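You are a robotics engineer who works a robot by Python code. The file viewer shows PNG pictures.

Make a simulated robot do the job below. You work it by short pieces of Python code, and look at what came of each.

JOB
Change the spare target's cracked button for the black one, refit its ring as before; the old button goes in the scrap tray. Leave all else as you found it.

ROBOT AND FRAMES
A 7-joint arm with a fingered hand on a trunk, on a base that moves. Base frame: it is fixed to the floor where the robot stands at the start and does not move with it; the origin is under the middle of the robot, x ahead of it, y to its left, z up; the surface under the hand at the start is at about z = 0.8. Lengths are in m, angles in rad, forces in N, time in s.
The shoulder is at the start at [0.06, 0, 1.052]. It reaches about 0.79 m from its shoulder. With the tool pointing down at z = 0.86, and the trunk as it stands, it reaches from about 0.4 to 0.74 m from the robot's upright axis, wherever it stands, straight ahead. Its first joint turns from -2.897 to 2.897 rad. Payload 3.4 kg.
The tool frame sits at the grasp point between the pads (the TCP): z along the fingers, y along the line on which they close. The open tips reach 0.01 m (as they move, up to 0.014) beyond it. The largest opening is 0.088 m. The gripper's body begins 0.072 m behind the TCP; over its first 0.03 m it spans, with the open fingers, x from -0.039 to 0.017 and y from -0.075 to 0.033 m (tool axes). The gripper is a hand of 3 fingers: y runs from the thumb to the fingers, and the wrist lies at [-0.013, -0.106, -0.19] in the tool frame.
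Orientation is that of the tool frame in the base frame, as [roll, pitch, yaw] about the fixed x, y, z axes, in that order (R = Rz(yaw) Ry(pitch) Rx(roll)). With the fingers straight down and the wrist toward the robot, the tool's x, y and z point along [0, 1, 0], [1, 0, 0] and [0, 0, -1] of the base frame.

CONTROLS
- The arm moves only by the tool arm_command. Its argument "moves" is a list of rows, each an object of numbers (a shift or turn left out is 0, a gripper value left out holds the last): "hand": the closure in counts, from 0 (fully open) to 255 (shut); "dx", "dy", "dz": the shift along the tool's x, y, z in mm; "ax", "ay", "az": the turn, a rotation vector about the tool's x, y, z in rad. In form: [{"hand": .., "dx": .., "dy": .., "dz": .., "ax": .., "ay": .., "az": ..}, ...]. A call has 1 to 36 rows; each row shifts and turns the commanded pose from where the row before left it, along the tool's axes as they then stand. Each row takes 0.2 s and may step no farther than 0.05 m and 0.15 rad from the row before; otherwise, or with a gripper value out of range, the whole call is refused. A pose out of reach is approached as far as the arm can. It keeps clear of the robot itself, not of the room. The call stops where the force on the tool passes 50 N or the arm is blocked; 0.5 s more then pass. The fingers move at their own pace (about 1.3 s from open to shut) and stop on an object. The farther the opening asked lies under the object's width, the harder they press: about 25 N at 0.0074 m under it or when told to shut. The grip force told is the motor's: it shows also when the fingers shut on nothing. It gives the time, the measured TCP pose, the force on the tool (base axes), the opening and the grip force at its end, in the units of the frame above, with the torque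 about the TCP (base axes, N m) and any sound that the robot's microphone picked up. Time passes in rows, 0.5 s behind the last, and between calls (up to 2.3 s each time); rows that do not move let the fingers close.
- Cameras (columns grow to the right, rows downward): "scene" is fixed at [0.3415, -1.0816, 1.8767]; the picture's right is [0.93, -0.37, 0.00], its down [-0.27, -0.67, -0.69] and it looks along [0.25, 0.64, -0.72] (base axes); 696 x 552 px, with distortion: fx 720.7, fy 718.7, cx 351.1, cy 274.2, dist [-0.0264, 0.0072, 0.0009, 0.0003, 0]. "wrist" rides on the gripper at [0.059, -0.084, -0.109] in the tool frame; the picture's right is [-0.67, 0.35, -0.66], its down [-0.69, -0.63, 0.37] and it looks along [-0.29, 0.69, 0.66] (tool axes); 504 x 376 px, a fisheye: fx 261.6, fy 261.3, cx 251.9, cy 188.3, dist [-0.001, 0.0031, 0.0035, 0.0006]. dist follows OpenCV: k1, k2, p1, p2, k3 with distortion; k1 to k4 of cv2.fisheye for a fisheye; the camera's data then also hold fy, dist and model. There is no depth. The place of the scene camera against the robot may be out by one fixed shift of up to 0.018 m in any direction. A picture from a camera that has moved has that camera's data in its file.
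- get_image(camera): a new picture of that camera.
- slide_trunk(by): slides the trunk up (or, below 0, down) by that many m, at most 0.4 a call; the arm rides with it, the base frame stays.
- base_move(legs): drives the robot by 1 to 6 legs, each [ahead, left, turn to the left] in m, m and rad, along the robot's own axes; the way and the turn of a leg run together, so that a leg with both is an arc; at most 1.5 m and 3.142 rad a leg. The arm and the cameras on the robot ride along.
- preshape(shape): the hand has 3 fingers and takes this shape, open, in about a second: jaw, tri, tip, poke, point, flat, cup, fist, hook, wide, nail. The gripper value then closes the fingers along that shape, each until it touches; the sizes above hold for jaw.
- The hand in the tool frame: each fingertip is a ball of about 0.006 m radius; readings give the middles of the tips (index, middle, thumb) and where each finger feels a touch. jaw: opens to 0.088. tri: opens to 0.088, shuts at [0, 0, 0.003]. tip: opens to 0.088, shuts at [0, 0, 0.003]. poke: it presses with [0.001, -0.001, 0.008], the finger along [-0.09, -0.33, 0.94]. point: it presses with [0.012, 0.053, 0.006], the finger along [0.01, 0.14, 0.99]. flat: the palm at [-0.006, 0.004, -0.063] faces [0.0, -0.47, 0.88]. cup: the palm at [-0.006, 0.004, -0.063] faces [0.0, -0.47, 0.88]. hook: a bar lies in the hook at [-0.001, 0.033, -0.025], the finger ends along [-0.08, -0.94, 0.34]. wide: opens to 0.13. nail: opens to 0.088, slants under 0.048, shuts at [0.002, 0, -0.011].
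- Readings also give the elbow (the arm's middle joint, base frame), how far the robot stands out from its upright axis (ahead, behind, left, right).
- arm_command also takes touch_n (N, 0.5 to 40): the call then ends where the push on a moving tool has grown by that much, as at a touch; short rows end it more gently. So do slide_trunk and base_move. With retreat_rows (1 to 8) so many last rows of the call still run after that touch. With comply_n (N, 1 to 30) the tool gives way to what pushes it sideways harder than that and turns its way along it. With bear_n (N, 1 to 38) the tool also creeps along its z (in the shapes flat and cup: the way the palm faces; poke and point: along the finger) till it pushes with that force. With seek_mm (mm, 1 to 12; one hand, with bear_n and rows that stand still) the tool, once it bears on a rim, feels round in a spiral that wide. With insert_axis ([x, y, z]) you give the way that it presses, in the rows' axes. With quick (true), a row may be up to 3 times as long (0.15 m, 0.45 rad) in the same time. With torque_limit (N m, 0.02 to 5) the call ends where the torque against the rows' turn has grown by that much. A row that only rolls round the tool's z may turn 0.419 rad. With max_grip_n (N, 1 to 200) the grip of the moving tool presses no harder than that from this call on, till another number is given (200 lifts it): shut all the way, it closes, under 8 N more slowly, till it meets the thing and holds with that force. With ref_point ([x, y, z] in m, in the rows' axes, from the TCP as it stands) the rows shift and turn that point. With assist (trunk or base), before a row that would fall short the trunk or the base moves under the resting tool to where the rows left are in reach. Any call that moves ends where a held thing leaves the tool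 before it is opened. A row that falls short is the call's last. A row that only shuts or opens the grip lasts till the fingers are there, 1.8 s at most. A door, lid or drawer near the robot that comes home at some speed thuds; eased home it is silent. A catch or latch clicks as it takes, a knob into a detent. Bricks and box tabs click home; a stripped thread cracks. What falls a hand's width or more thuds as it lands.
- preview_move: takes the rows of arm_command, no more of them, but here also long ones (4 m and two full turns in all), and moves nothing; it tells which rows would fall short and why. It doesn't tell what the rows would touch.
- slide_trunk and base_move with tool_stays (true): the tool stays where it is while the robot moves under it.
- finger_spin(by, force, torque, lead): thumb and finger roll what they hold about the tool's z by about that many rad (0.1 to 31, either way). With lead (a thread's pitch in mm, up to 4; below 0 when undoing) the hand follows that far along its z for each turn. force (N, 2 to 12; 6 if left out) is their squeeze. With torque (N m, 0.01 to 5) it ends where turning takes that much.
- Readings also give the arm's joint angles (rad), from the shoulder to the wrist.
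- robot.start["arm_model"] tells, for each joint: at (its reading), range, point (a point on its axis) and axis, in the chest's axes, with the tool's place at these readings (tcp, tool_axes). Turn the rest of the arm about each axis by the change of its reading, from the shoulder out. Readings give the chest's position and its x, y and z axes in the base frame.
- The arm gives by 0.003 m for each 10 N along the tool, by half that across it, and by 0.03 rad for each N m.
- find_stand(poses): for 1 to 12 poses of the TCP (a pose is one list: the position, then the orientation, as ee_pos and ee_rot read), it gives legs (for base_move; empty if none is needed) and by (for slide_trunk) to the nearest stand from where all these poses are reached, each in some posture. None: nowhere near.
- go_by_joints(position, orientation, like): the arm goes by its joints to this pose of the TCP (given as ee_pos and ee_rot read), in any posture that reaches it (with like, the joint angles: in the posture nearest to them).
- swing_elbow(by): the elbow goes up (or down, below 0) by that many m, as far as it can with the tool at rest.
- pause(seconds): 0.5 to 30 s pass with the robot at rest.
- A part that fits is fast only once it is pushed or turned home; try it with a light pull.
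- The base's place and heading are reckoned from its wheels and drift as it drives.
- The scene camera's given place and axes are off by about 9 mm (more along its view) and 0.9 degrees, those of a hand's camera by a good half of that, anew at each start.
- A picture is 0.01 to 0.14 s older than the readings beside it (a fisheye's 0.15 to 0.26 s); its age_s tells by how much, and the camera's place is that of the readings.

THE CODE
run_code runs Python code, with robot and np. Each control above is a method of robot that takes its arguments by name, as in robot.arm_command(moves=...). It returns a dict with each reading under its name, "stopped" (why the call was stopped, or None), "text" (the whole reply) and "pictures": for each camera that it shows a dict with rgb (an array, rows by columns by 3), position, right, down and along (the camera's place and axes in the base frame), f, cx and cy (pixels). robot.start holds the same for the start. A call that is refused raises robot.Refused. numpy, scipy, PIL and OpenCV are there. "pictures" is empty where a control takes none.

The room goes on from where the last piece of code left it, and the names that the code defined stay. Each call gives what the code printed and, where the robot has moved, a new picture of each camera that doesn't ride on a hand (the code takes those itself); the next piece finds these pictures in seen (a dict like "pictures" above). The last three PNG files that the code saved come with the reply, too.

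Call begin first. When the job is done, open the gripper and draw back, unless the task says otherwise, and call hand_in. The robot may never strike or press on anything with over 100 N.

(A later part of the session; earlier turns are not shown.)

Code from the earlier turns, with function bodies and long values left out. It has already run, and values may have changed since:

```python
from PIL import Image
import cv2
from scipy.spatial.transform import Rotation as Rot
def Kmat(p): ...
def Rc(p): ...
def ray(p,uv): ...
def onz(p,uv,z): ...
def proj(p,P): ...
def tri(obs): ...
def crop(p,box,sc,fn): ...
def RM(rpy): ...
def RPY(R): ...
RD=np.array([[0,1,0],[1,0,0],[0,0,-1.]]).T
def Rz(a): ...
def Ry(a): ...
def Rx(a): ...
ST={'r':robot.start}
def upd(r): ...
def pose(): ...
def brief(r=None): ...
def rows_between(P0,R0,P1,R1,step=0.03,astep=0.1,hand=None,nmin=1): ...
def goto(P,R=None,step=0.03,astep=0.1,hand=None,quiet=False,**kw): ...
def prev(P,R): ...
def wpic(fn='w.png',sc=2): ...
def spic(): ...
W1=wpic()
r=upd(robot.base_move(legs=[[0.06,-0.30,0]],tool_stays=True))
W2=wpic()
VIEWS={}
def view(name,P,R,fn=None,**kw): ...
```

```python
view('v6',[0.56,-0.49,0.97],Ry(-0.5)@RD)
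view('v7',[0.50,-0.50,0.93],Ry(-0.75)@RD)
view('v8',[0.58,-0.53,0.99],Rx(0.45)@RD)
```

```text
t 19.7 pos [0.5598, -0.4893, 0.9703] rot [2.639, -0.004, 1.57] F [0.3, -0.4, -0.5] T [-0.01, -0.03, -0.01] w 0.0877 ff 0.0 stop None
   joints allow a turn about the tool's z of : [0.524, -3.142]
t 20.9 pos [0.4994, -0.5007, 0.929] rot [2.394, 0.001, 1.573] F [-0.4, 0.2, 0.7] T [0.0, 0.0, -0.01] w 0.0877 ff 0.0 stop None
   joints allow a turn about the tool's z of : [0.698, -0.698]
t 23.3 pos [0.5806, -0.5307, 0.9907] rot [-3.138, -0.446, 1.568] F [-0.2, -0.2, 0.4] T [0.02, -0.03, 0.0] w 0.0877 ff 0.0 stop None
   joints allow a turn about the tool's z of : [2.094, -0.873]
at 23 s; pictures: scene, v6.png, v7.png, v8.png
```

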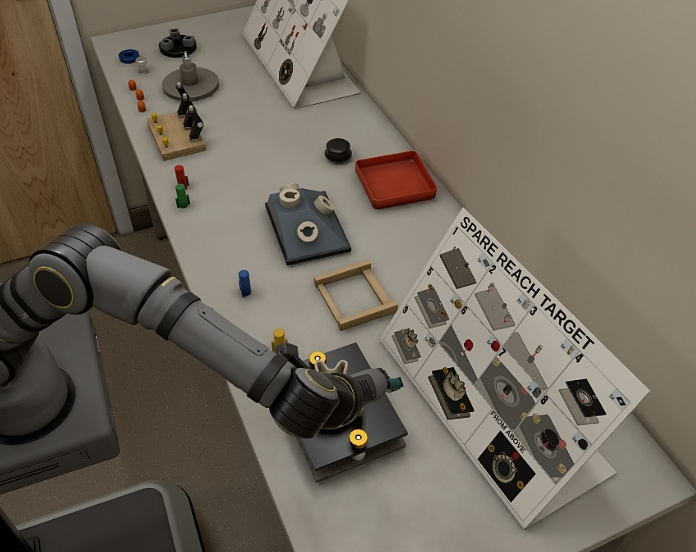

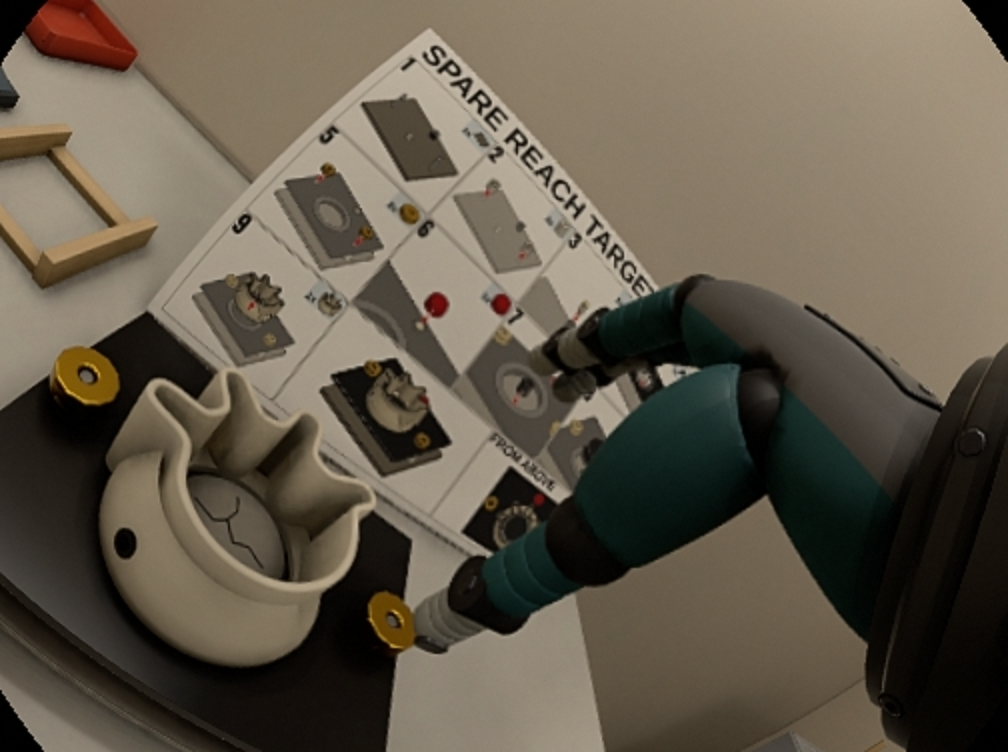

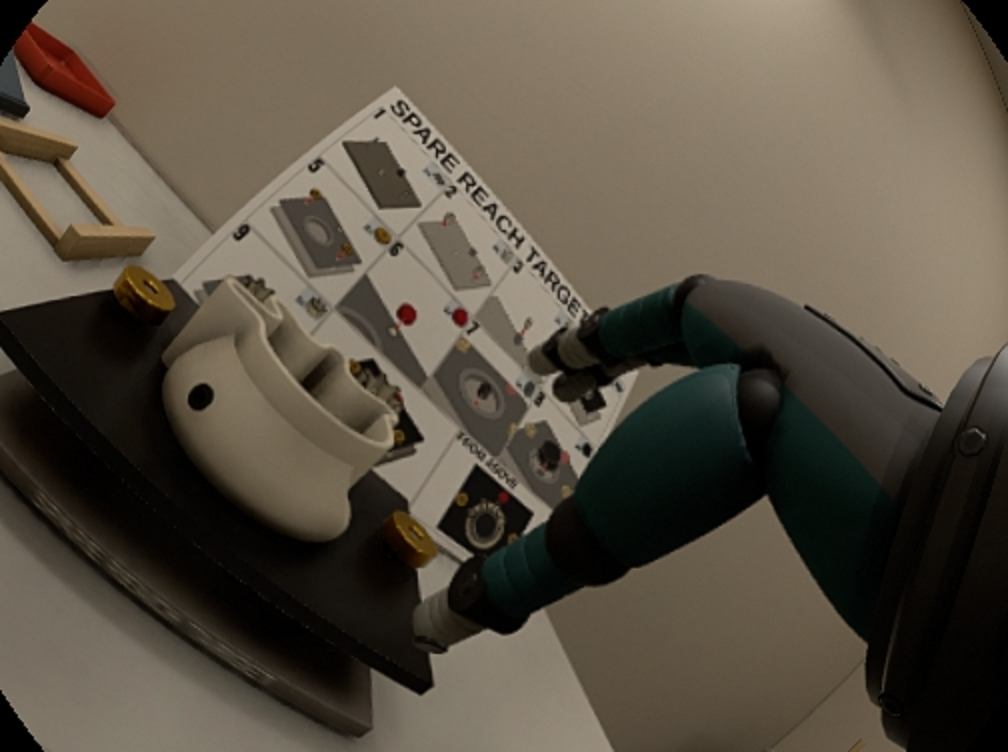

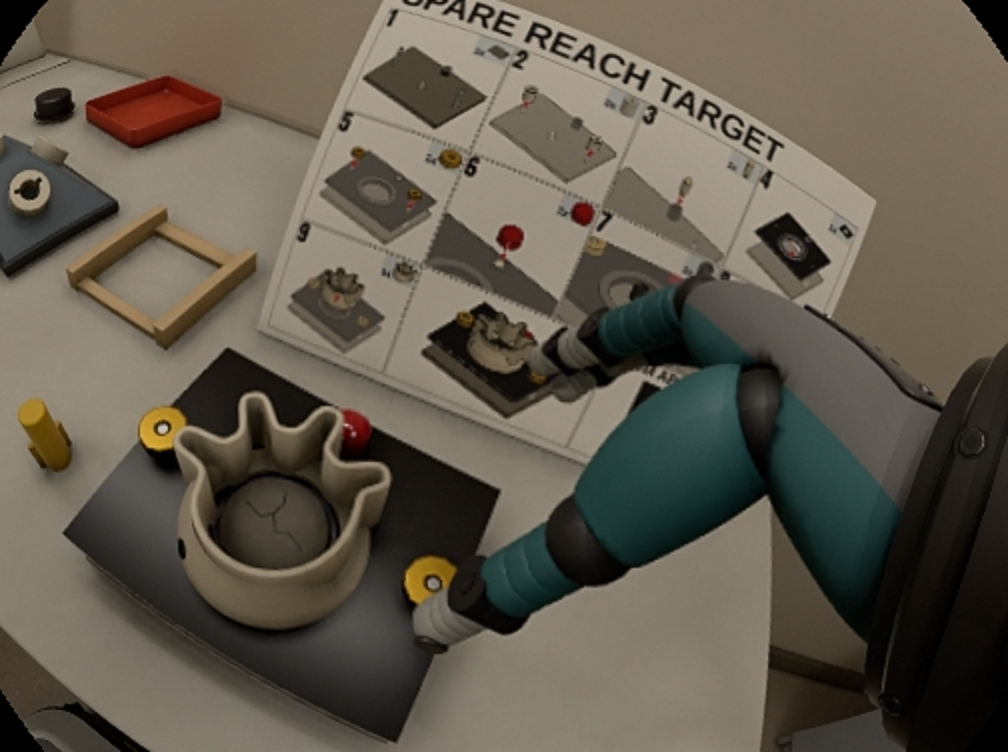

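```python
from scipy.optimize import least_squares
V=VIEWS
def T(d): return tri([(V[k],np.array(v)/2) for k,v in d.items()])
BL=T({'W2':(299,187),'v3':(187,217),'v4':(366,302),'v5':(88,191),'v6':(146,308),'v8':(257,329)});print(BL)
TL=T({'v4':(735,105),'v6':(430,28),'v7':(396,85)});print(TL)
TR=T({'W2':(829,273),'v3':(835,304),'v5':(708,52),'v8':(877,202)});print(TR)
for k,v in V.items():
    print(k, v['tR'].T@(v['position']-v['tp']), Rot.from_matrix(v['tR'].T@Rc(v)).as_rotvec())
BL,TL,TR=BL[0],TL[0],TR[0]
ex=TR-TL; Wd=np.linalg.norm(ex); ex/=Wd; ey=BL-TL; ey-=ex*(ex@ey); Hd=np.linalg.norm(ey); ey/=Hd
print(Wd,Hd)
def rect(p,O,ex,ey,W,H,res,img=None):
    u,v=np.meshgrid(np.arange(int(W/res)),np.arange(int(H/res)))
    P=O+u.reshape(-1,1)*res*ex+v.reshape(-1,1)*res*ey
    uv=proj(p,P).astype(np.float32).reshape(u.shape+(2,))
    return cv2.remap(p['rgb'] if img is None else img,uv[...,0],uv[...,1],cv2.INTER_CUBIC)
ims=[rect(V[k],TL,ex,ey,Wd,Hd,0.001) for k in V]
ims.append(np.zeros_like(ims[0]))
Image.fromarray(np.vstack([np.hstack(ims[:4]),np.hstack(ims[4:8])])).save('a.png')
```

```text
(array([ 0.7034, -0.3329,  0.8244]), [array([-2.5, -4. ]), array([-3.1,  0.7]), array([2.7, 6.3]), array([-0.4,  0.7]), array([2.3, 0.6]), array([-0.8, -0.9])])
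(array([ 0.8283, -0.3108,  1.0656]), [array([1. , 4.2]), array([-1.7,  0.2]), array([ 0.6, -2.9])])
(array([ 0.8821, -0.699 ,  1.0654]), [array([-1.7, -1.1]), array([-0.9,  2.8]), array([-0.1,  0.3]), array([ 2. , -3.1])])
W2 [ 0.0602 -0.0843 -0.1117] [-0.7275  0.8179  2.2809]
v3 [ 0.0604 -0.0847 -0.1098] [-0.7274  0.817   2.2827]
v4 [ 0.059  -0.0843 -0.1097] [-0.7238  0.8183  2.2814]
v5 [ 0.059  -0.0838 -0.111 ] [-0.7246  0.8183  2.284 ]
v6 [ 0.059  -0.0837 -0.1098] [-0.7288  0.8176  2.2828]
v7 [ 0.0585 -0.0836 -0.1118] [-0.7214  0.8182  2.2841]
v8 [ 0.0598 -0.0842 -0.1087] [-0.7241  0.8184  2.2833]
0.391951995259887 0.27248661737072993
at 23 s; pictures: a.png
```

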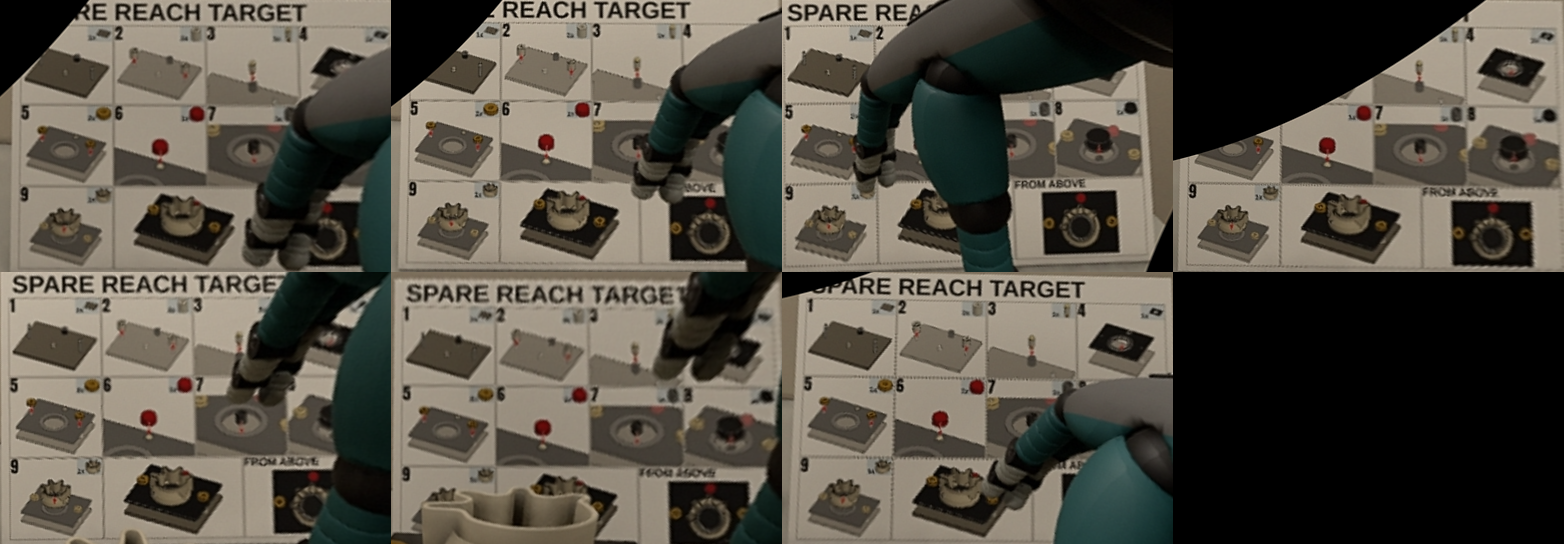

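```python
HM=np.zeros((376,504),np.uint8)
poly=np.array([(520,345),(600,300),(690,268),(810,295),(940,390),(1008,330),(1008,752),(860,752),(860,640),(770,510),(630,590),(530,635),(440,660),(405,640),(410,595),(455,550),(540,510),(570,480),(590,440),(610,410),(550,410),(520,375)])/2
cv2.fillPoly(HM,[poly.astype(np.int32)],255)
yy,xx=np.mgrid[:376,:504]; HM[np.hypot(xx-252,yy-188)>285]=255
valid=255-HM
res=0.001
keys=list(V)
G={k:cv2.cvtColor(rect(V[k],TL,ex,ey,Wd,Hd,res),cv2.COLOR_RGB2GRAY).astype(np.float32) for k in keys}
M={k:rect(V[k],TL,ex,ey,Wd,Hd,res,valid)>250 for k in keys}
M['v7'][215:,:215]=False; M['v6'][255:,:160]=False
OBS=[]  # list of dict view->uv
h=13;sr=14
for ref in ['v8','v5']:
    mk=cv2.erode(M[ref].astype(np.uint8),np.ones((2*h+1,2*h+1),np.uint8),borderValue=0)
    if ref=='v5': mk[:, :250]=0
    pts=cv2.goodFeaturesToTrack(cv2.GaussianBlur(G[ref],(0,0),1.5),60 if ref=='v8' else 25,0.03,12,mask=mk,blockSize=9).reshape(-1,2).astype(int)
    for (u,v) in pts:
        tpl=G[ref][v-h:v+h+1,u-h:u+h+1]; o={ref:proj(V[ref],TL+u*res*ex+v*res*ey)[0]}
        for k in keys:
            if k==ref: continue
            u0,v0=max(0,u-h-sr),max(0,v-h-sr)
            win=G[k][v0:v+h+sr+1,u0:u+h+sr+1]
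            c=cv2.matchTemplate(win,tpl,cv2.TM_CCOEFF_NORMED); j,i=np.unravel_index(c.argmax(),c.shape)
            if c[j,i]<0.88 or i in(0,c.shape[1]-1) or j in (0,c.shape[0]-1): continue
            if not M[k][v0+j:v0+j+2*h+1,u0+i:u0+i+2*h+1].all(): continue
            di=0.5*(c[j,i-1]-c[j,i+1])/(c[j,i-1]-2*c[j,i]+c[j,i+1]); dj=0.5*(c[j-1,i]-c[j+1,i])/(c[j-1,i]-2*c[j,i]+c[j+1,i])
            o[k]=proj(V[k],TL+(u0+i+di+h)*res*ex+(v0+j+dj+h)*res*ey)[0]
        if len(o)>=3: OBS.append(o)
print(len(OBS),{k:sum(k in o for o in OBS) for k in keys})
def h2(d): return {k:(np.array(v)+0.5)/2-0.5 for k,v in d.items()}
MAN={'nutL':h2({'W2':(237,264),'v3':(68.5,336.5),'v4':(219.5,342),'v5':(82,367),'v6':(87,376),'v8':(162.5,428.5)}),
'nutR':h2({'W2':(450,458),'v3':(329.5,566.5),'v4':(358,680.5),'v5':(409.5,427.5),'v6':(393,621),'v8':(433,583)}),
'crack':h2({'W2':(333,370),'v3':(177,465),'v4':(261.5,511.5),'v5':(250,418),'v6':(228,520),'v8':(273,516)}),
'eye':h2({'W2':(255,385),'v3':(76,494),'v4':(153,479),'v5':(190,501),'v6':(125,543),'v7':(200,397),'v8':(181,548)}),
'pBL':h2({'W2':(293,201),'v3':(156,242),'v4':(333,307),'v5':(94,229),'v8':(228,348)}),
'pBR':h2({'W2':(494,395),'v3':(403,471),'v5':(412,320),'v8':(500,490),'v6':(411,541)}),
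'pFL':h2({'W2':(115,350),'v4':(52,354),'v5':(25,559),'v8':(64,534)}),
'pFR':h2({'v3':(272,716),'v5':(430,578),'v8':(397,741)}),
}
ALL=OBS+list(MAN.values())
def corr(p,he):
    q=dict(p); R=Rc(p); q['position']=p['position']+R@he[:3]; R2=R@Rot.from_rotvec(he[3:6]).as_matrix()
    q['right'],q['down'],q['along']=R2.T; return q
def BA(ALL,keys,V,sp=0.0005,sa=0.002):
    X0=np.array([tri([(V[k],uv) for k,uv in o.items()])[0] for o in ALL])
    idx={k:[i for i,o in enumerate(ALL) if k in o] for k in keys}
    uvs={k:np.array([ALL[i][k] for i in idx[k]]) for k in keys}
    n=len(keys)
    def f(x):
        he=x[:6];pv=x[6:6+6*n].reshape(n,6);X=x[6+6*n:].reshape(-1,3);out=[]
        for j,k in enumerate(keys):
            out.append(((proj(corr(V[k],he+pv[j]),X[idx[k]])-uvs[k])/0.3).ravel())
        out+= [(pv[:,:3]/sp).ravel(),(pv[:,3:]/sa).ravel(),he[:3]/0.006,he[3:]/0.012]
        return np.concatenate(out)
    r=least_squares(f,np.r_[np.zeros(6+6*n),X0.ravel()],loss='soft_l1',x_scale=0.001,max_nfev=40)
    return r,r.x[:6],r.x[6:6+6*n].reshape(n,6),r.x[6+6*n:].reshape(-1,3)
r_,HE,pv,X=BA(ALL,keys,V)
print('rms',np.sqrt(np.mean(r_.fun**2))*0.3,np.median(abs(r_.fun))*0.3);print(HE);print(pv)
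print('sd',np.sqrt(np.diag(np.linalg.inv(r_.jac.T@r_.jac)))[:6])
for n_,x in zip(MAN,X[len(OBS):]): print(n_,x)
```

```text
52 {'W2': 47, 'v3': 42, 'v4': 1, 'v5': 28, 'v6': 36, 'v7': 33, 'v8': 47}
rms 0.6335706750790235 0.05107598317671603
[-0.0084  0.0023  0.0013  0.0015  0.0027 -0.0075]
[[-0.0037 -0.0047 -0.0007  0.0011 -0.0007  0.0009]
 [ 0.0002 -0.0001  0.0009  0.0007 -0.002  -0.0019]
 [ 0.0002  0.     -0.0004 -0.0298  0.0125  0.0237]
 [-0.0003  0.0001  0.0003  0.0075  0.0012 -0.0103]
 [ 0.0002 -0.0005 -0.0008 -0.0192 -0.0034  0.0055]
 [ 0.0002  0.0005  0.0014 -0.0019 -0.0013  0.0004]
 [-0.0001  0.0023 -0.0001  0.0055  0.0142 -0.0067]]
sd [0.0018 0.0013 0.0024 0.0048 0.0047 0.0036]
nutL [ 0.5795 -0.3651  0.8606]
nutR [ 0.5874 -0.5312  0.8598]
crack [ 0.5756 -0.445   0.8606]
eye [ 0.5327 -0.4202  0.8657]
pBL [ 0.657  -0.3466  0.8454]
pBR [ 0.6667 -0.543   0.8434]
pFL [ 0.5002 -0.3532  0.8463]
pFR [ 0.509  -0.5506  0.8454]
at 23 s; pictures: none, as the robot has not moved
```

```python
r=upd(robot.pause(seconds=1.0)); brief()
w=wpic(None)
a=cv2.cvtColor(V['v8']['rgb'],cv2.COLOR_RGB2GRAY);b=cv2.cvtColor(w['rgb'],cv2.COLOR_RGB2GRAY)
pts=cv2.goodFeaturesToTrack(a,40,0.05,15,mask=valid)
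p2,st,_=cv2.calcOpticalFlowPyrLK(a,b,pts,None)
print(np.median((p2-pts).reshape(-1,2),0),np.abs(p2-pts).max())
print(w['position'],V['v8']['position'],w['along'],V['v8']['along'],w['age_s'])
```

```text
t 24.3 pos [0.5807, -0.5306, 0.991] rot [3.141, -0.447, 1.571] F [-0.2, -0.3, 0.3] T [0.03, -0.03, 0.02] w 0.0877 ff 0.0 stop None
   mean force : [-0.22, 0.11, -0.1]
[ 0.7328 -0.4759] 2.675743
[ 0.4953 -0.5229  1.1162] [ 0.4968 -0.5235  1.1148] [ 0.695   0.0285 -0.7185] [ 0.6922  0.0278 -0.7211] 0.238
at 24 s; pictures: scene
```

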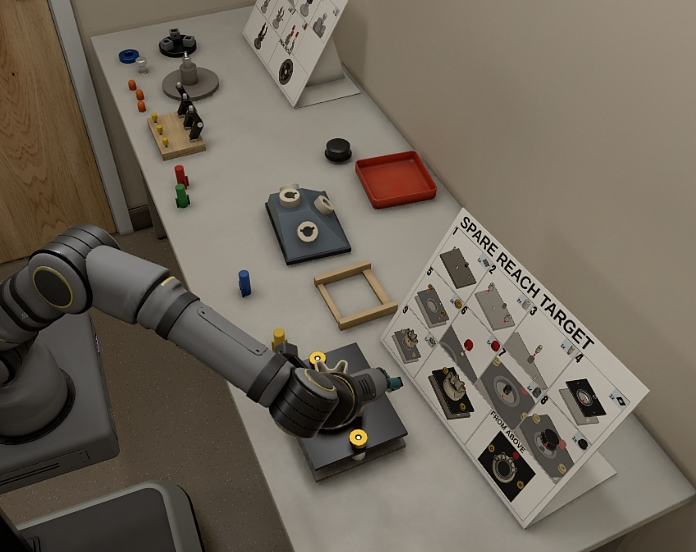

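```python
def view(name,P,R,fn=None,**kw):
    if P is not None: goto(P,R,quiet=True,**kw)
    r=upd(robot.pause(seconds=1.0)); brief()
    w=wpic(fn); w['tp']=np.array(r['ee_pos']); w['tR']=RM(r['ee_rot']); w['base']=r['robot x, y, heading']; VIEWS[name]=w; return w
OLD=dict(VIEWS); VIEWS.clear()
view('v8',None,None)
view('v3',[0.60,-0.52,1.0],RD)
view('v4',[0.61,-0.46,0.98],Rz(0.6)@RD)
view('v9',[0.56,-0.44,1.0],Rz(0.2)@Rx(-0.3)@RD)
view('W2',[0.50,-0.50,1.0],RD)
view('v5',[0.53,-0.49,0.98],Rz(-0.6)@RD)
view('v6',[0.56,-0.49,0.98],Ry(-0.5)@RD)
goto([0.56,-0.49,1.0],RD)
V=VIEWS;keys=list(V)
ims=[V[k]['rgb'] for k in keys]+[np.zeros((376,504,3),np.uint8)]*2
Image.fromarray(np.vstack([np.hstack(ims[i:i+3]) for i in (0,3,6)])).save('a.png')
```

```text
t 25.3 pos [0.5807, -0.5306, 0.991] rot [3.141, -0.447, 1.571] F [-0.4, 0.0, -1.0] T [0.0, 0.0, 0.01] w 0.0877 ff 0.1 stop None
   mean force : [-0.05, -0.12, -0.31]
t 28.0 pos [0.6016, -0.5202, 1.0006] rot [-3.137, -0.004, 1.567] F [-0.2, 0.1, 0.3] T [0.04, 0.04, 0.02] w 0.0877 ff 0.0 stop None
   mean force : [-0.09, -0.09, -0.29]
t 30.9 pos [0.6089, -0.4587, 0.9794] rot [-3.138, 0.001, 2.174] F [0.4, 0.2, 0.1] T [-0.01, -0.02, -0.04] w 0.0879 ff 0.0 stop None
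   mean force : [0.15, -0.01, 0.1]
t 33.7 pos [0.5598, -0.4413, 1.0009] rot [3.138, 0.295, 1.769] F [0.4, 0.0, -0.3] T [0.03, -0.02, -0.01] w 0.0877 ff 0.0 stop None
   mean force : [0.45, -0.09, 0.09]
t 35.9 pos [0.5008, -0.4986, 0.9986] rot [3.134, 0.004, 1.572] F [0.1, -0.2, 0.2] T [0.0, -0.01, 0.03] w 0.0877 ff 0.1 stop None
   mean force : [-0.15, -0.1, -0.02]
t 38.9 pos [0.5293, -0.491, 0.9805] rot [-3.136, 0.004, 0.97] F [0.4, 0.1, -0.2] T [0.02, 0.0, -0.01] w 0.0877 ff 0.1 stop None
   mean force : [-0.16, -0.18, -0.14]
t 42.2 pos [0.5595, -0.4901, 0.9795] rot [2.639, 0.001, 1.569] F [0.7, -0.8, -0.3] T [0.0, -0.01, -0.01] w 0.0877 ff 0.1 stop None
   mean force : [0.13, 0.05, -0.12]
t 43.9 pos [0.5604, -0.4904, 1.0008] rot [-3.139, -0.002, 1.573] F [-0.6, -0.9, -0.7] T [0.04, -0.01, 0.0] w 0.0877 ff 0.0 stop None
   joints allow a turn about the tool's z of : [0.349, -1.571]
at 44 s; pictures: scene, a.png
```

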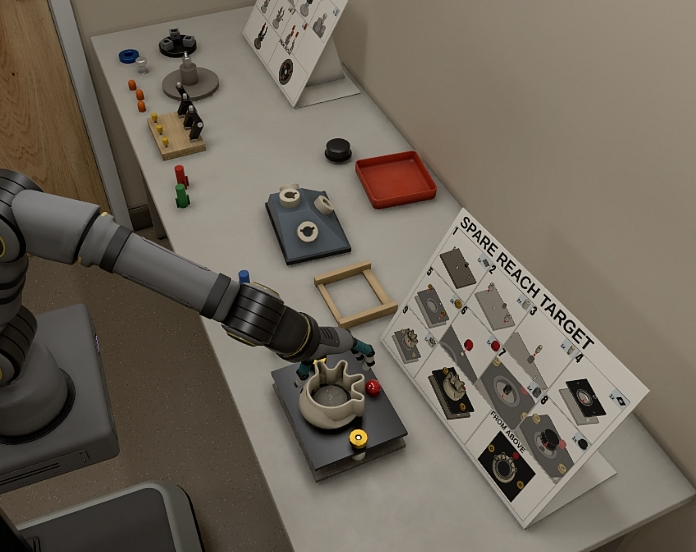

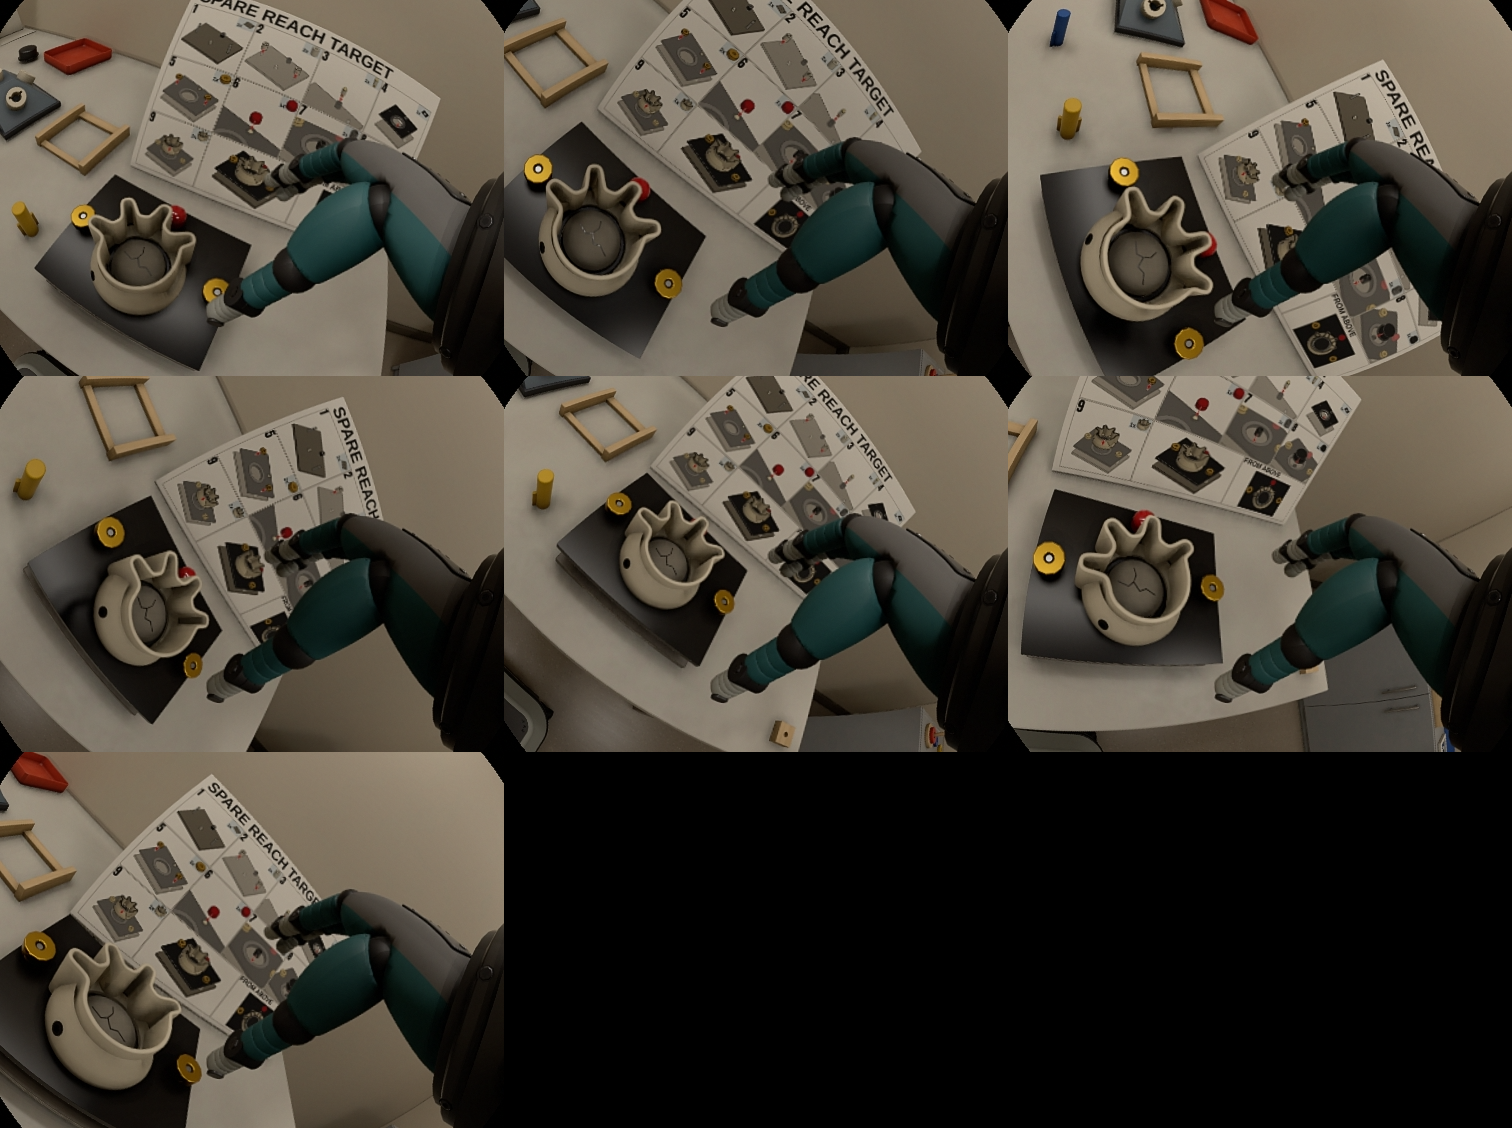

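```python
def gray(p): return cv2.cvtColor(p['rgb'],cv2.COLOR_RGB2GRAY)
def track(pa,pb,uv,guess=None,win=11):
    a=np.float32(uv).reshape(1,1,2); g=np.float32(uv if guess is None else guess).reshape(1,1,2)
    p2,st,e=cv2.calcOpticalFlowPyrLK(gray(pa),gray(pb),a,g.copy(),winSize=(win,win),maxLevel=2,flags=cv2.OPTFLOW_USE_INITIAL_FLOW)
    return p2.ravel().astype(float)
MAN2={}
for n_,o in MAN.items():
    MAN2[n_]={k:track(OLD[k],V[k],uv) for k,uv in o.items() if k in V}
for n_,uv in dict(nutL=(110,156),nutR=(193,289.5),eye=(103,236),pBL=(151,120),pBR=(222,253),pFR=(152,347.5)).items(): MAN2[n_]['v9']=np.array(uv,float)
# contact sheet
tiles=[]
for n_,o in MAN2.items():
    row=[]
    for k in keys:
        t=np.zeros((150,150,3),np.uint8)
        if k in o:
            u,v=o[k]; Mx=np.array([[6,0,75-6*u],[0,6,75-6*v]],float)
            t=cv2.warpAffine(V[k]['rgb'],Mx,(150,150),flags=cv2.INTER_CUBIC); t=(255*(t/255.)**0.6).astype(np.uint8)
            cv2.drawMarker(t,(75,75),(255,0,0),cv2.MARKER_CROSS,14,1)
        row.append(t)
    tiles.append(np.hstack(row))
Image.fromarray(np.vstack(tiles)).save('a.png')
print(keys,list(MAN2))
```

```text
['v8', 'v3', 'v4', 'v9', 'W2', 'v5', 'v6'] ['nutL', 'nutR', 'crack', 'eye', 'pBL', 'pBR', 'pFL', 'pFR']
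at 44 s; pictures: a.png
```

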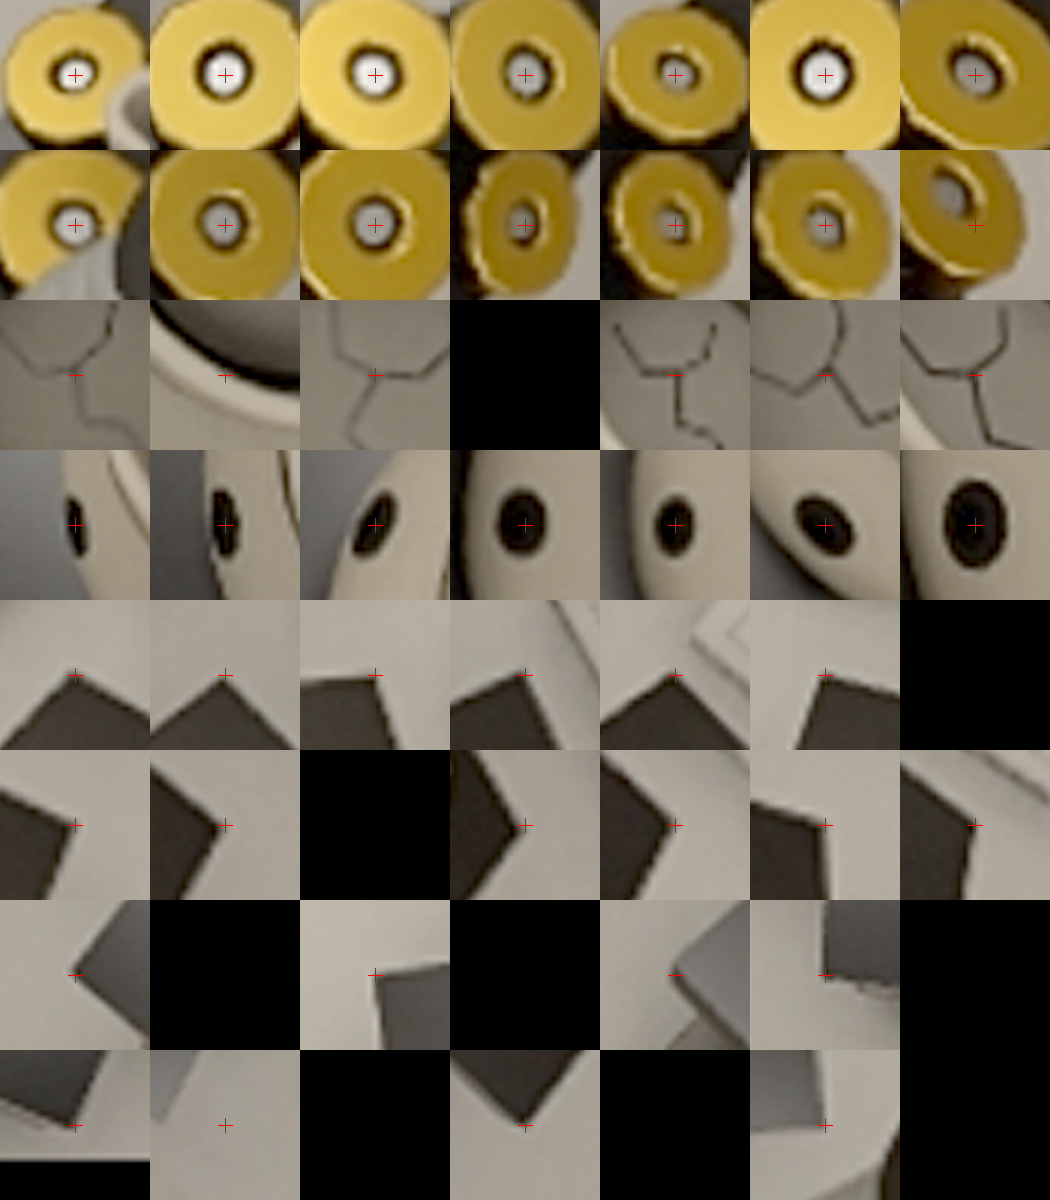

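```python
MAN2['nutR']['v6']+=np.array([-4.2,-5.1]); del MAN2['crack']['v3']; del MAN2['pFR']['v3']; del MAN2['pFR']['v9']
MAN2['crack']['v8']+=[0,-0.8]; MAN2['crack']['v5']+=[0.4,-1.0]; MAN2['crack']['W2']+=[0.4,-0.3]; MAN2['crack']['v6']+=[-0.4,-0.4]
def posterobs(V,keys,TL,ex,ey):
    res=0.001
    G={k:cv2.cvtColor(rect(V[k],TL,ex,ey,Wd,Hd,res),cv2.COLOR_RGB2GRAY).astype(np.float32) for k in keys}
    M={k:rect(V[k],TL,ex,ey,Wd,Hd,res,valid)>250 for k in keys}
    OBS=[];h=13;sr=14
    for ref in ['v8','v5']:
        mk=cv2.erode(M[ref].astype(np.uint8),np.ones((2*h+1,2*h+1),np.uint8),borderValue=0)
        if ref=='v5': mk[:, :250]=0
        pts=cv2.goodFeaturesToTrack(cv2.GaussianBlur(G[ref],(0,0),1.5),60 if ref=='v8' else 25,0.03,12,mask=mk,blockSize=9).reshape(-1,2).astype(int)
        for (u,v) in pts:
            tpl=G[ref][v-h:v+h+1,u-h:u+h+1]; o={ref:proj(V[ref],TL+u*res*ex+v*res*ey)[0]}
            for k in keys:
                if k==ref: continue
                u0,v0=max(0,u-h-sr),max(0,v-h-sr)
                win=G[k][v0:v+h+sr+1,u0:u+h+sr+1]
                c=cv2.matchTemplate(win,tpl,cv2.TM_CCOEFF_NORMED); j,i=np.unravel_index(c.argmax(),c.shape)
                if c[j,i]<0.86 or i in(0,c.shape[1]-1) or j in (0,c.shape[0]-1): continue
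                if not M[k][v0+j:v0+j+2*h+1,u0+i:u0+i+2*h+1].all(): continue
                di=0.5*(c[j,i-1]-c[j,i+1])/(c[j,i-1]-2*c[j,i]+c[j,i+1]); dj=0.5*(c[j-1,i]-c[j+1,i])/(c[j-1,i]-2*c[j,i]+c[j+1,i])
                o[k]=proj(V[k],TL+(u0+i+di+h)*res*ex+(v0+j+dj+h)*res*ey)[0]
            if len(o)>=3: OBS.append(o)
    return OBS
OBS=posterobs(V,keys,TL,ex,ey)
print(len(OBS),{k:sum(k in o for o in OBS) for k in keys})
ALL=OBS+list(MAN2.values())
r_,HE,pv,X=BA(ALL,keys,V,0.0008,0.003)
print('rms',np.sqrt(np.mean(r_.fun**2))*0.3,np.median(abs(r_.fun))*0.3);print(HE);print(pv)
print('sd',np.sqrt(np.diag(np.linalg.inv(r_.jac.T@r_.jac)))[:6])
for n_,x in zip(MAN2,X[len(OBS):]): print(n_,x)
```

```text
59 {'v8': 55, 'v3': 44, 'v4': 19, 'v9': 26, 'W2': 51, 'v5': 25, 'v6': 47}
rms 0.49829942617533163 0.03708670051450724
[-0.0063  0.0003 -0.0034  0.0032  0.0112 -0.0005]
[[ 0.0001  0.      0.0002 -0.0006  0.0003 -0.0005]
 [-0.      0.0002 -0.0008 -0.0003  0.0004  0.0007]
 [ 0.      0.0003  0.0002  0.0012  0.0003  0.0005]
 [-0.0008 -0.0002 -0.     -0.0009 -0.0001  0.0017]
 [-0.0002 -0.0004 -0.0002  0.0003 -0.0003 -0.0001]
 [-0.0002 -0.     -0.0001  0.0017 -0.0005 -0.0032]
 [ 0.0013  0.0001  0.0005 -0.001   0.0005  0.0001]]
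sd [0.0015 0.0011 0.002  0.0036 0.0036 0.0038]
nutL [ 0.5803 -0.362   0.8653]
nutR [ 0.5862 -0.5295  0.8657]
crack [ 0.5757 -0.4427  0.8661]
eye [ 0.5323 -0.4176  0.8709]
pBL [ 0.6586 -0.3444  0.8512]
pBR [ 0.6663 -0.5421  0.8499]
pFL [ 0.5005 -0.3494  0.8495]
pFR [ 0.5078 -0.5482  0.8507]
at 44 s; pictures: none, as the robot has not moved
```

```python
C={k:corr(V[k],HE+pv[i]) for i,k in enumerate(keys)}
Xs=dict(zip(MAN2,X[len(OBS):]))
def draw(p,pts,box,sc,fn,gam=0.7,rad=None):
    im=np.array(Image.fromarray(p['rgb']).crop(box).resize(((box[2]-box[0])*sc,(box[3]-box[1])*sc),Image.BICUBIC)); im=(255*(im/255.)**gam).astype(np.uint8)
    if len(pts):
        for P,uv in zip(pts,proj(p,pts)):
            c=tuple(int(round(x)) for x in (uv-box[:2]+0.5)*sc-0.5)
            if rad: cv2.circle(im,c,int(rad/np.linalg.norm(P-p['position'])*p['f']*sc),(255,0,0),1)
            else: cv2.circle(im,c,1,(255,0,0),-1)
    if fn: Image.fromarray(im).save(fn)
    return im
w=corr(V['v5'],HE); tips=w['tp']+np.array(ST['r']['fingertips'])@w['tR'].T
draw(w,tips,(190,140,330,340),5,'a.png',rad=0.006)
def ortho(p,c,z,half=0.07,res=0.00025,gam=0.75,grid=True):
    # up = +x, left = +y
    im=rect(p,np.array([c[0]+half,c[1]+half,z]),np.array([0,-1.,0]),np.array([-1.,0,0]),2*half,2*half,res)
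    im=(255*(im/255.)**gam).astype(np.uint8)
    if grid:
        n=im.shape[0]
        for i in np.arange(-half,half+1e-9,0.01):
            for j in np.arange(-half,half+1e-9,0.01):
                cv2.circle(im,(int(round((half+i)/res)),int(round((half+j)/res))),1,(0,255,0) if abs(i)>1e-6 and abs(j)>1e-6 else (255,0,0),-1)
    return im
c0=np.array([0.583,-0.446])
# rim height by photo-consistency
for z in np.arange(0.885,0.912,0.002):
    a=[cv2.cvtColor(ortho(C[k],c0,z,grid=False,res=0.0005),cv2.COLOR_RGB2GRAY).astype(np.float32) for k in ['v3','v4','v8','v5','W2']]
    a=[x-cv2.GaussianBlur(x,(0,0),5) for x in a]
    print(round(z,3),np.mean(np.maximum(np.min(a,0),0)**2))
```

```text
0.885 0.6989844
0.887 0.71366096
0.889 0.9377121
0.891 2.132331
0.893 8.848437
0.895 27.422834
0.897 50.436424
0.899 44.143234
0.901 18.727846
0.903 3.2215934
0.905 0.46936902
0.907 0.17257261
0.909 0.13745181
0.911 0.14790948
at 44 s; pictures: a.png
```

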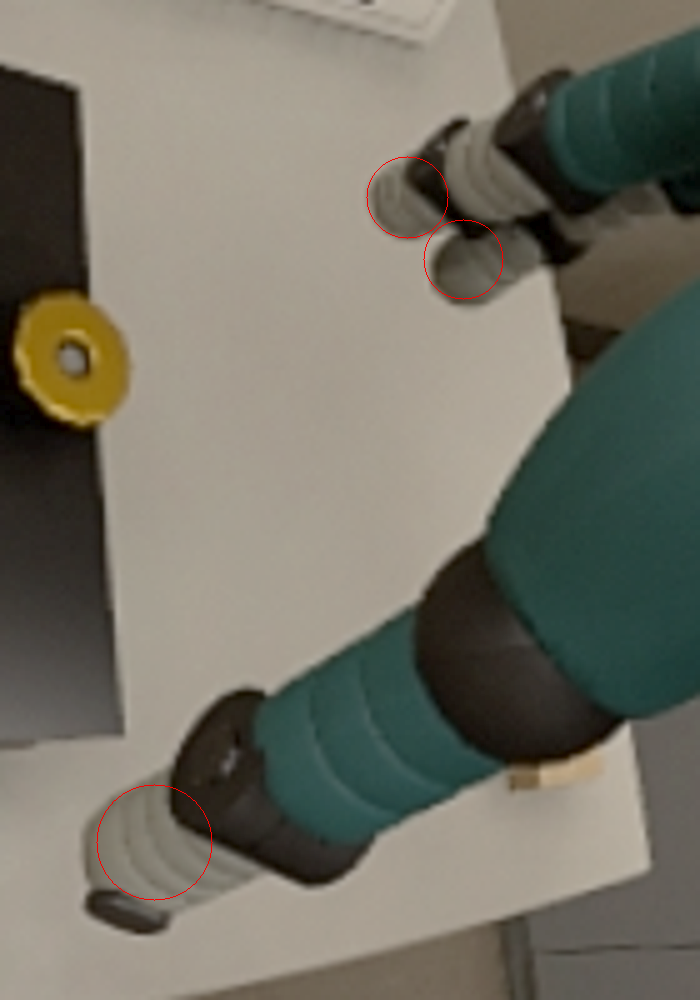

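```python
Image.fromarray(np.vstack([np.hstack([ortho(C['v4'],c0,0.8977),ortho(C['v3'],c0,0.8977)]),np.hstack([ortho(C['v4'],c0,0.866),ortho(C['v3'],c0,0.866)])])).save('a.png')
crop(OLD['v7'],(60,120,240,300),6,'b.png')
```

```text
at 44 s; pictures: a.png, b.png
```

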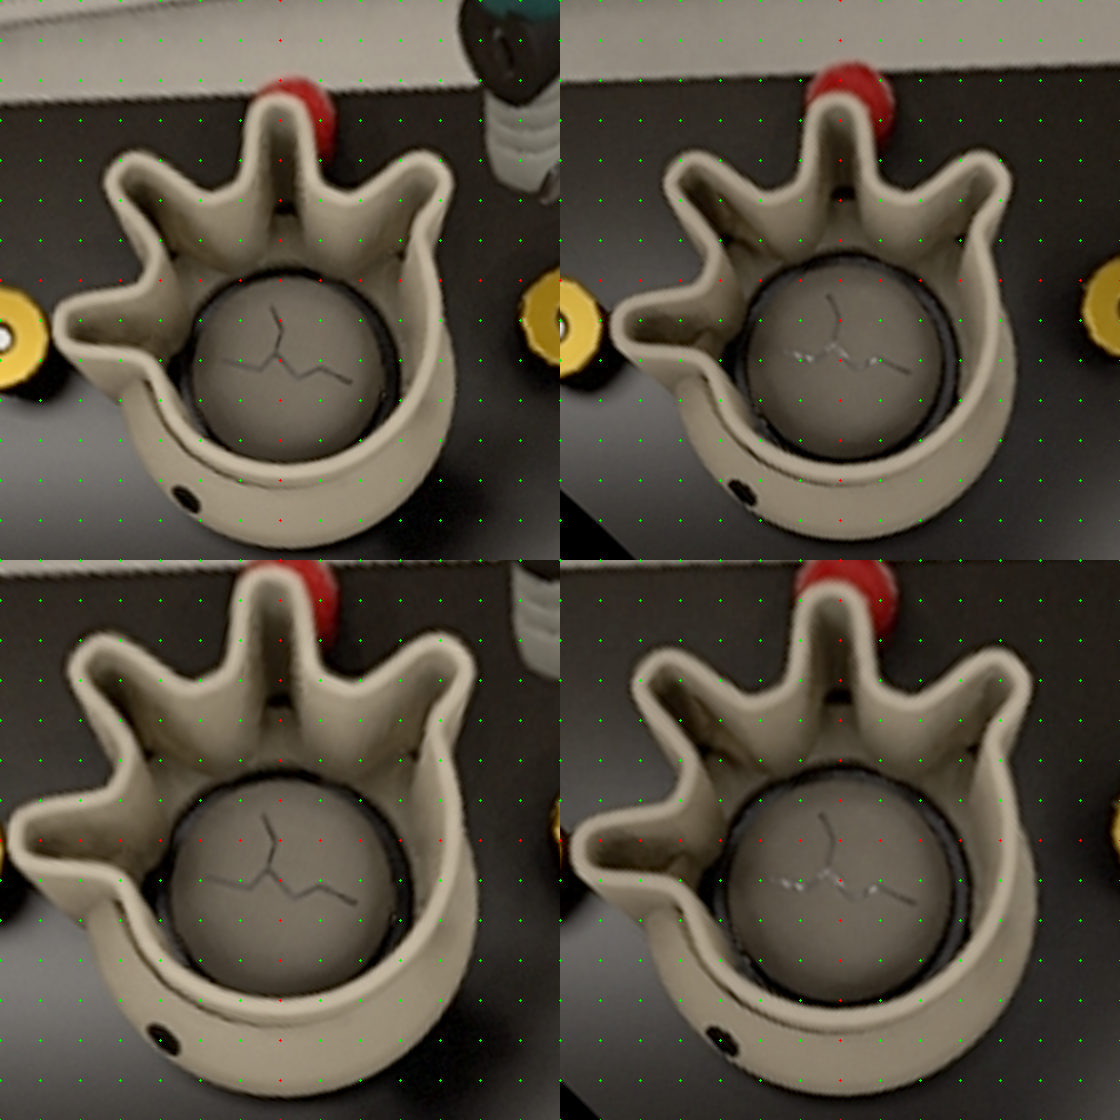

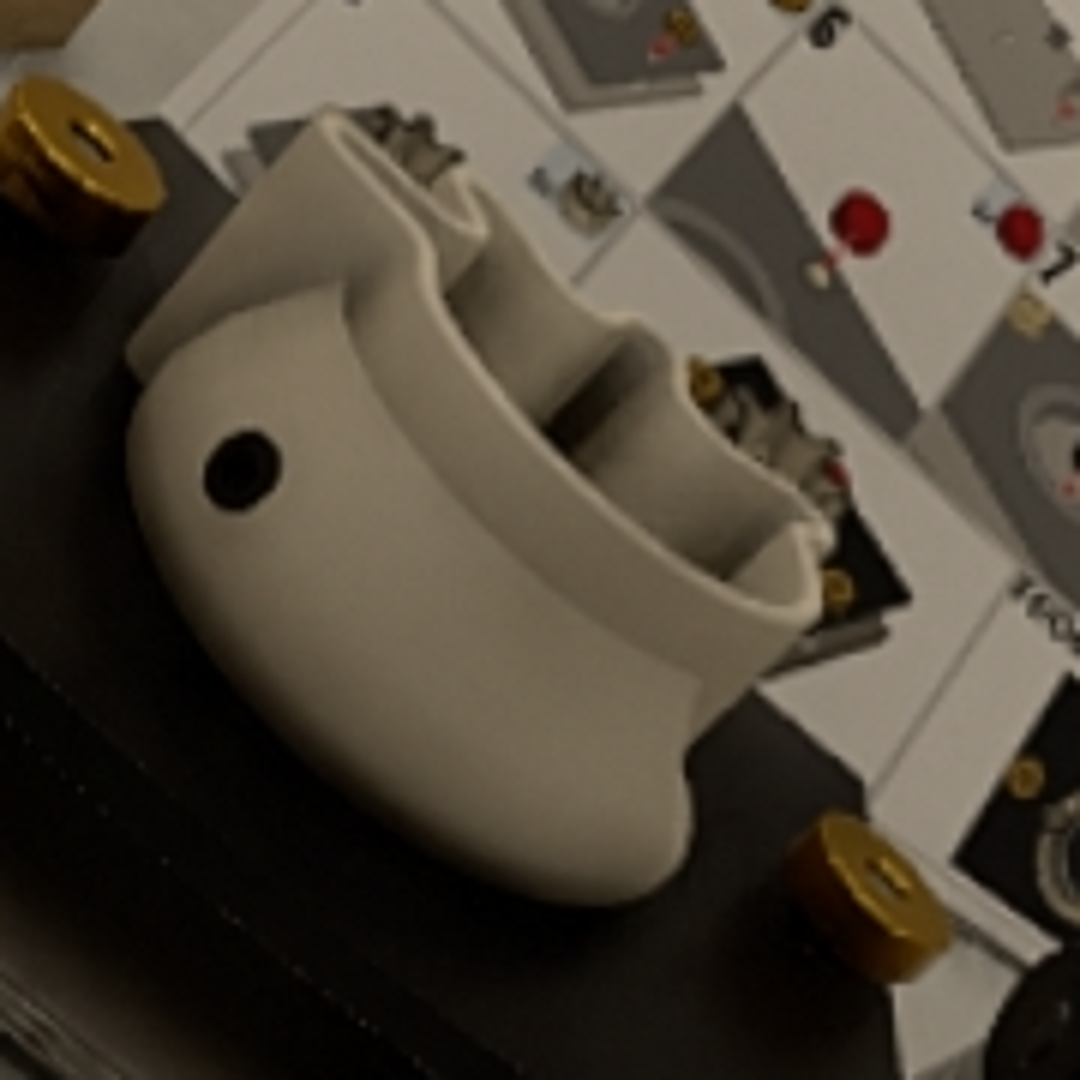

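```python
a=[cv2.cvtColor(ortho(C[k],c0,0.8977,grid=False,gam=1),cv2.COLOR_RGB2GRAY).astype(np.float32) for k in ['v3','v4','v8','v5','W2','v9','v6']]
mn=np.min(a,0)
hp=np.median([x-cv2.GaussianBlur(x,(0,0),10) for x in a],0)
im=np.clip(mn*1.5,0,255).astype(np.uint8)
im2=np.clip(hp*4+100,0,255).astype(np.uint8)
Image.fromarray(np.hstack([im,im2])).save('a.png')
print(ST['r']['text'])
```

```text
clock: 43.9
ee_pos: [0.5604, -0.4904, 1.0008]
ee_rot: [-3.139, -0.002, 1.573]
force: [-0.6, -0.9, -0.7]
torque: [0.04, -0.01, 0.0]
grip_width: 0.0877
finger_force: 0.0
shape: jaw
fingertips: [[0.0049, 0.049, 0.0019], [-0.0086, 0.0499, 0.0028], [-0.0012, -0.05, 0.0014]]
joint angles: [0.393, 0.265, -0.176, 1.759, 0.639, 0.653, -0.979]
elbow: [0.2101, -0.3408, 1.2938]
joints allow a turn about the tool's z of: [0.349, -1.571]
trunk travel left (down, up): [-0.525, 0.065]
robot x, y, heading: [0.062, -0.2976, -0.006]
stands out: [0.566, 0.254, 0.26, 0.259]
chest position: [0.0584, -0.2975, 1.0516]
chest axes: [[1.0, -0.0031, 0.0003], [0.0031, 1.0, -0.0002], [-0.0003, 0.0002, 1.0]]
at 44 s; pictures: a.png
```

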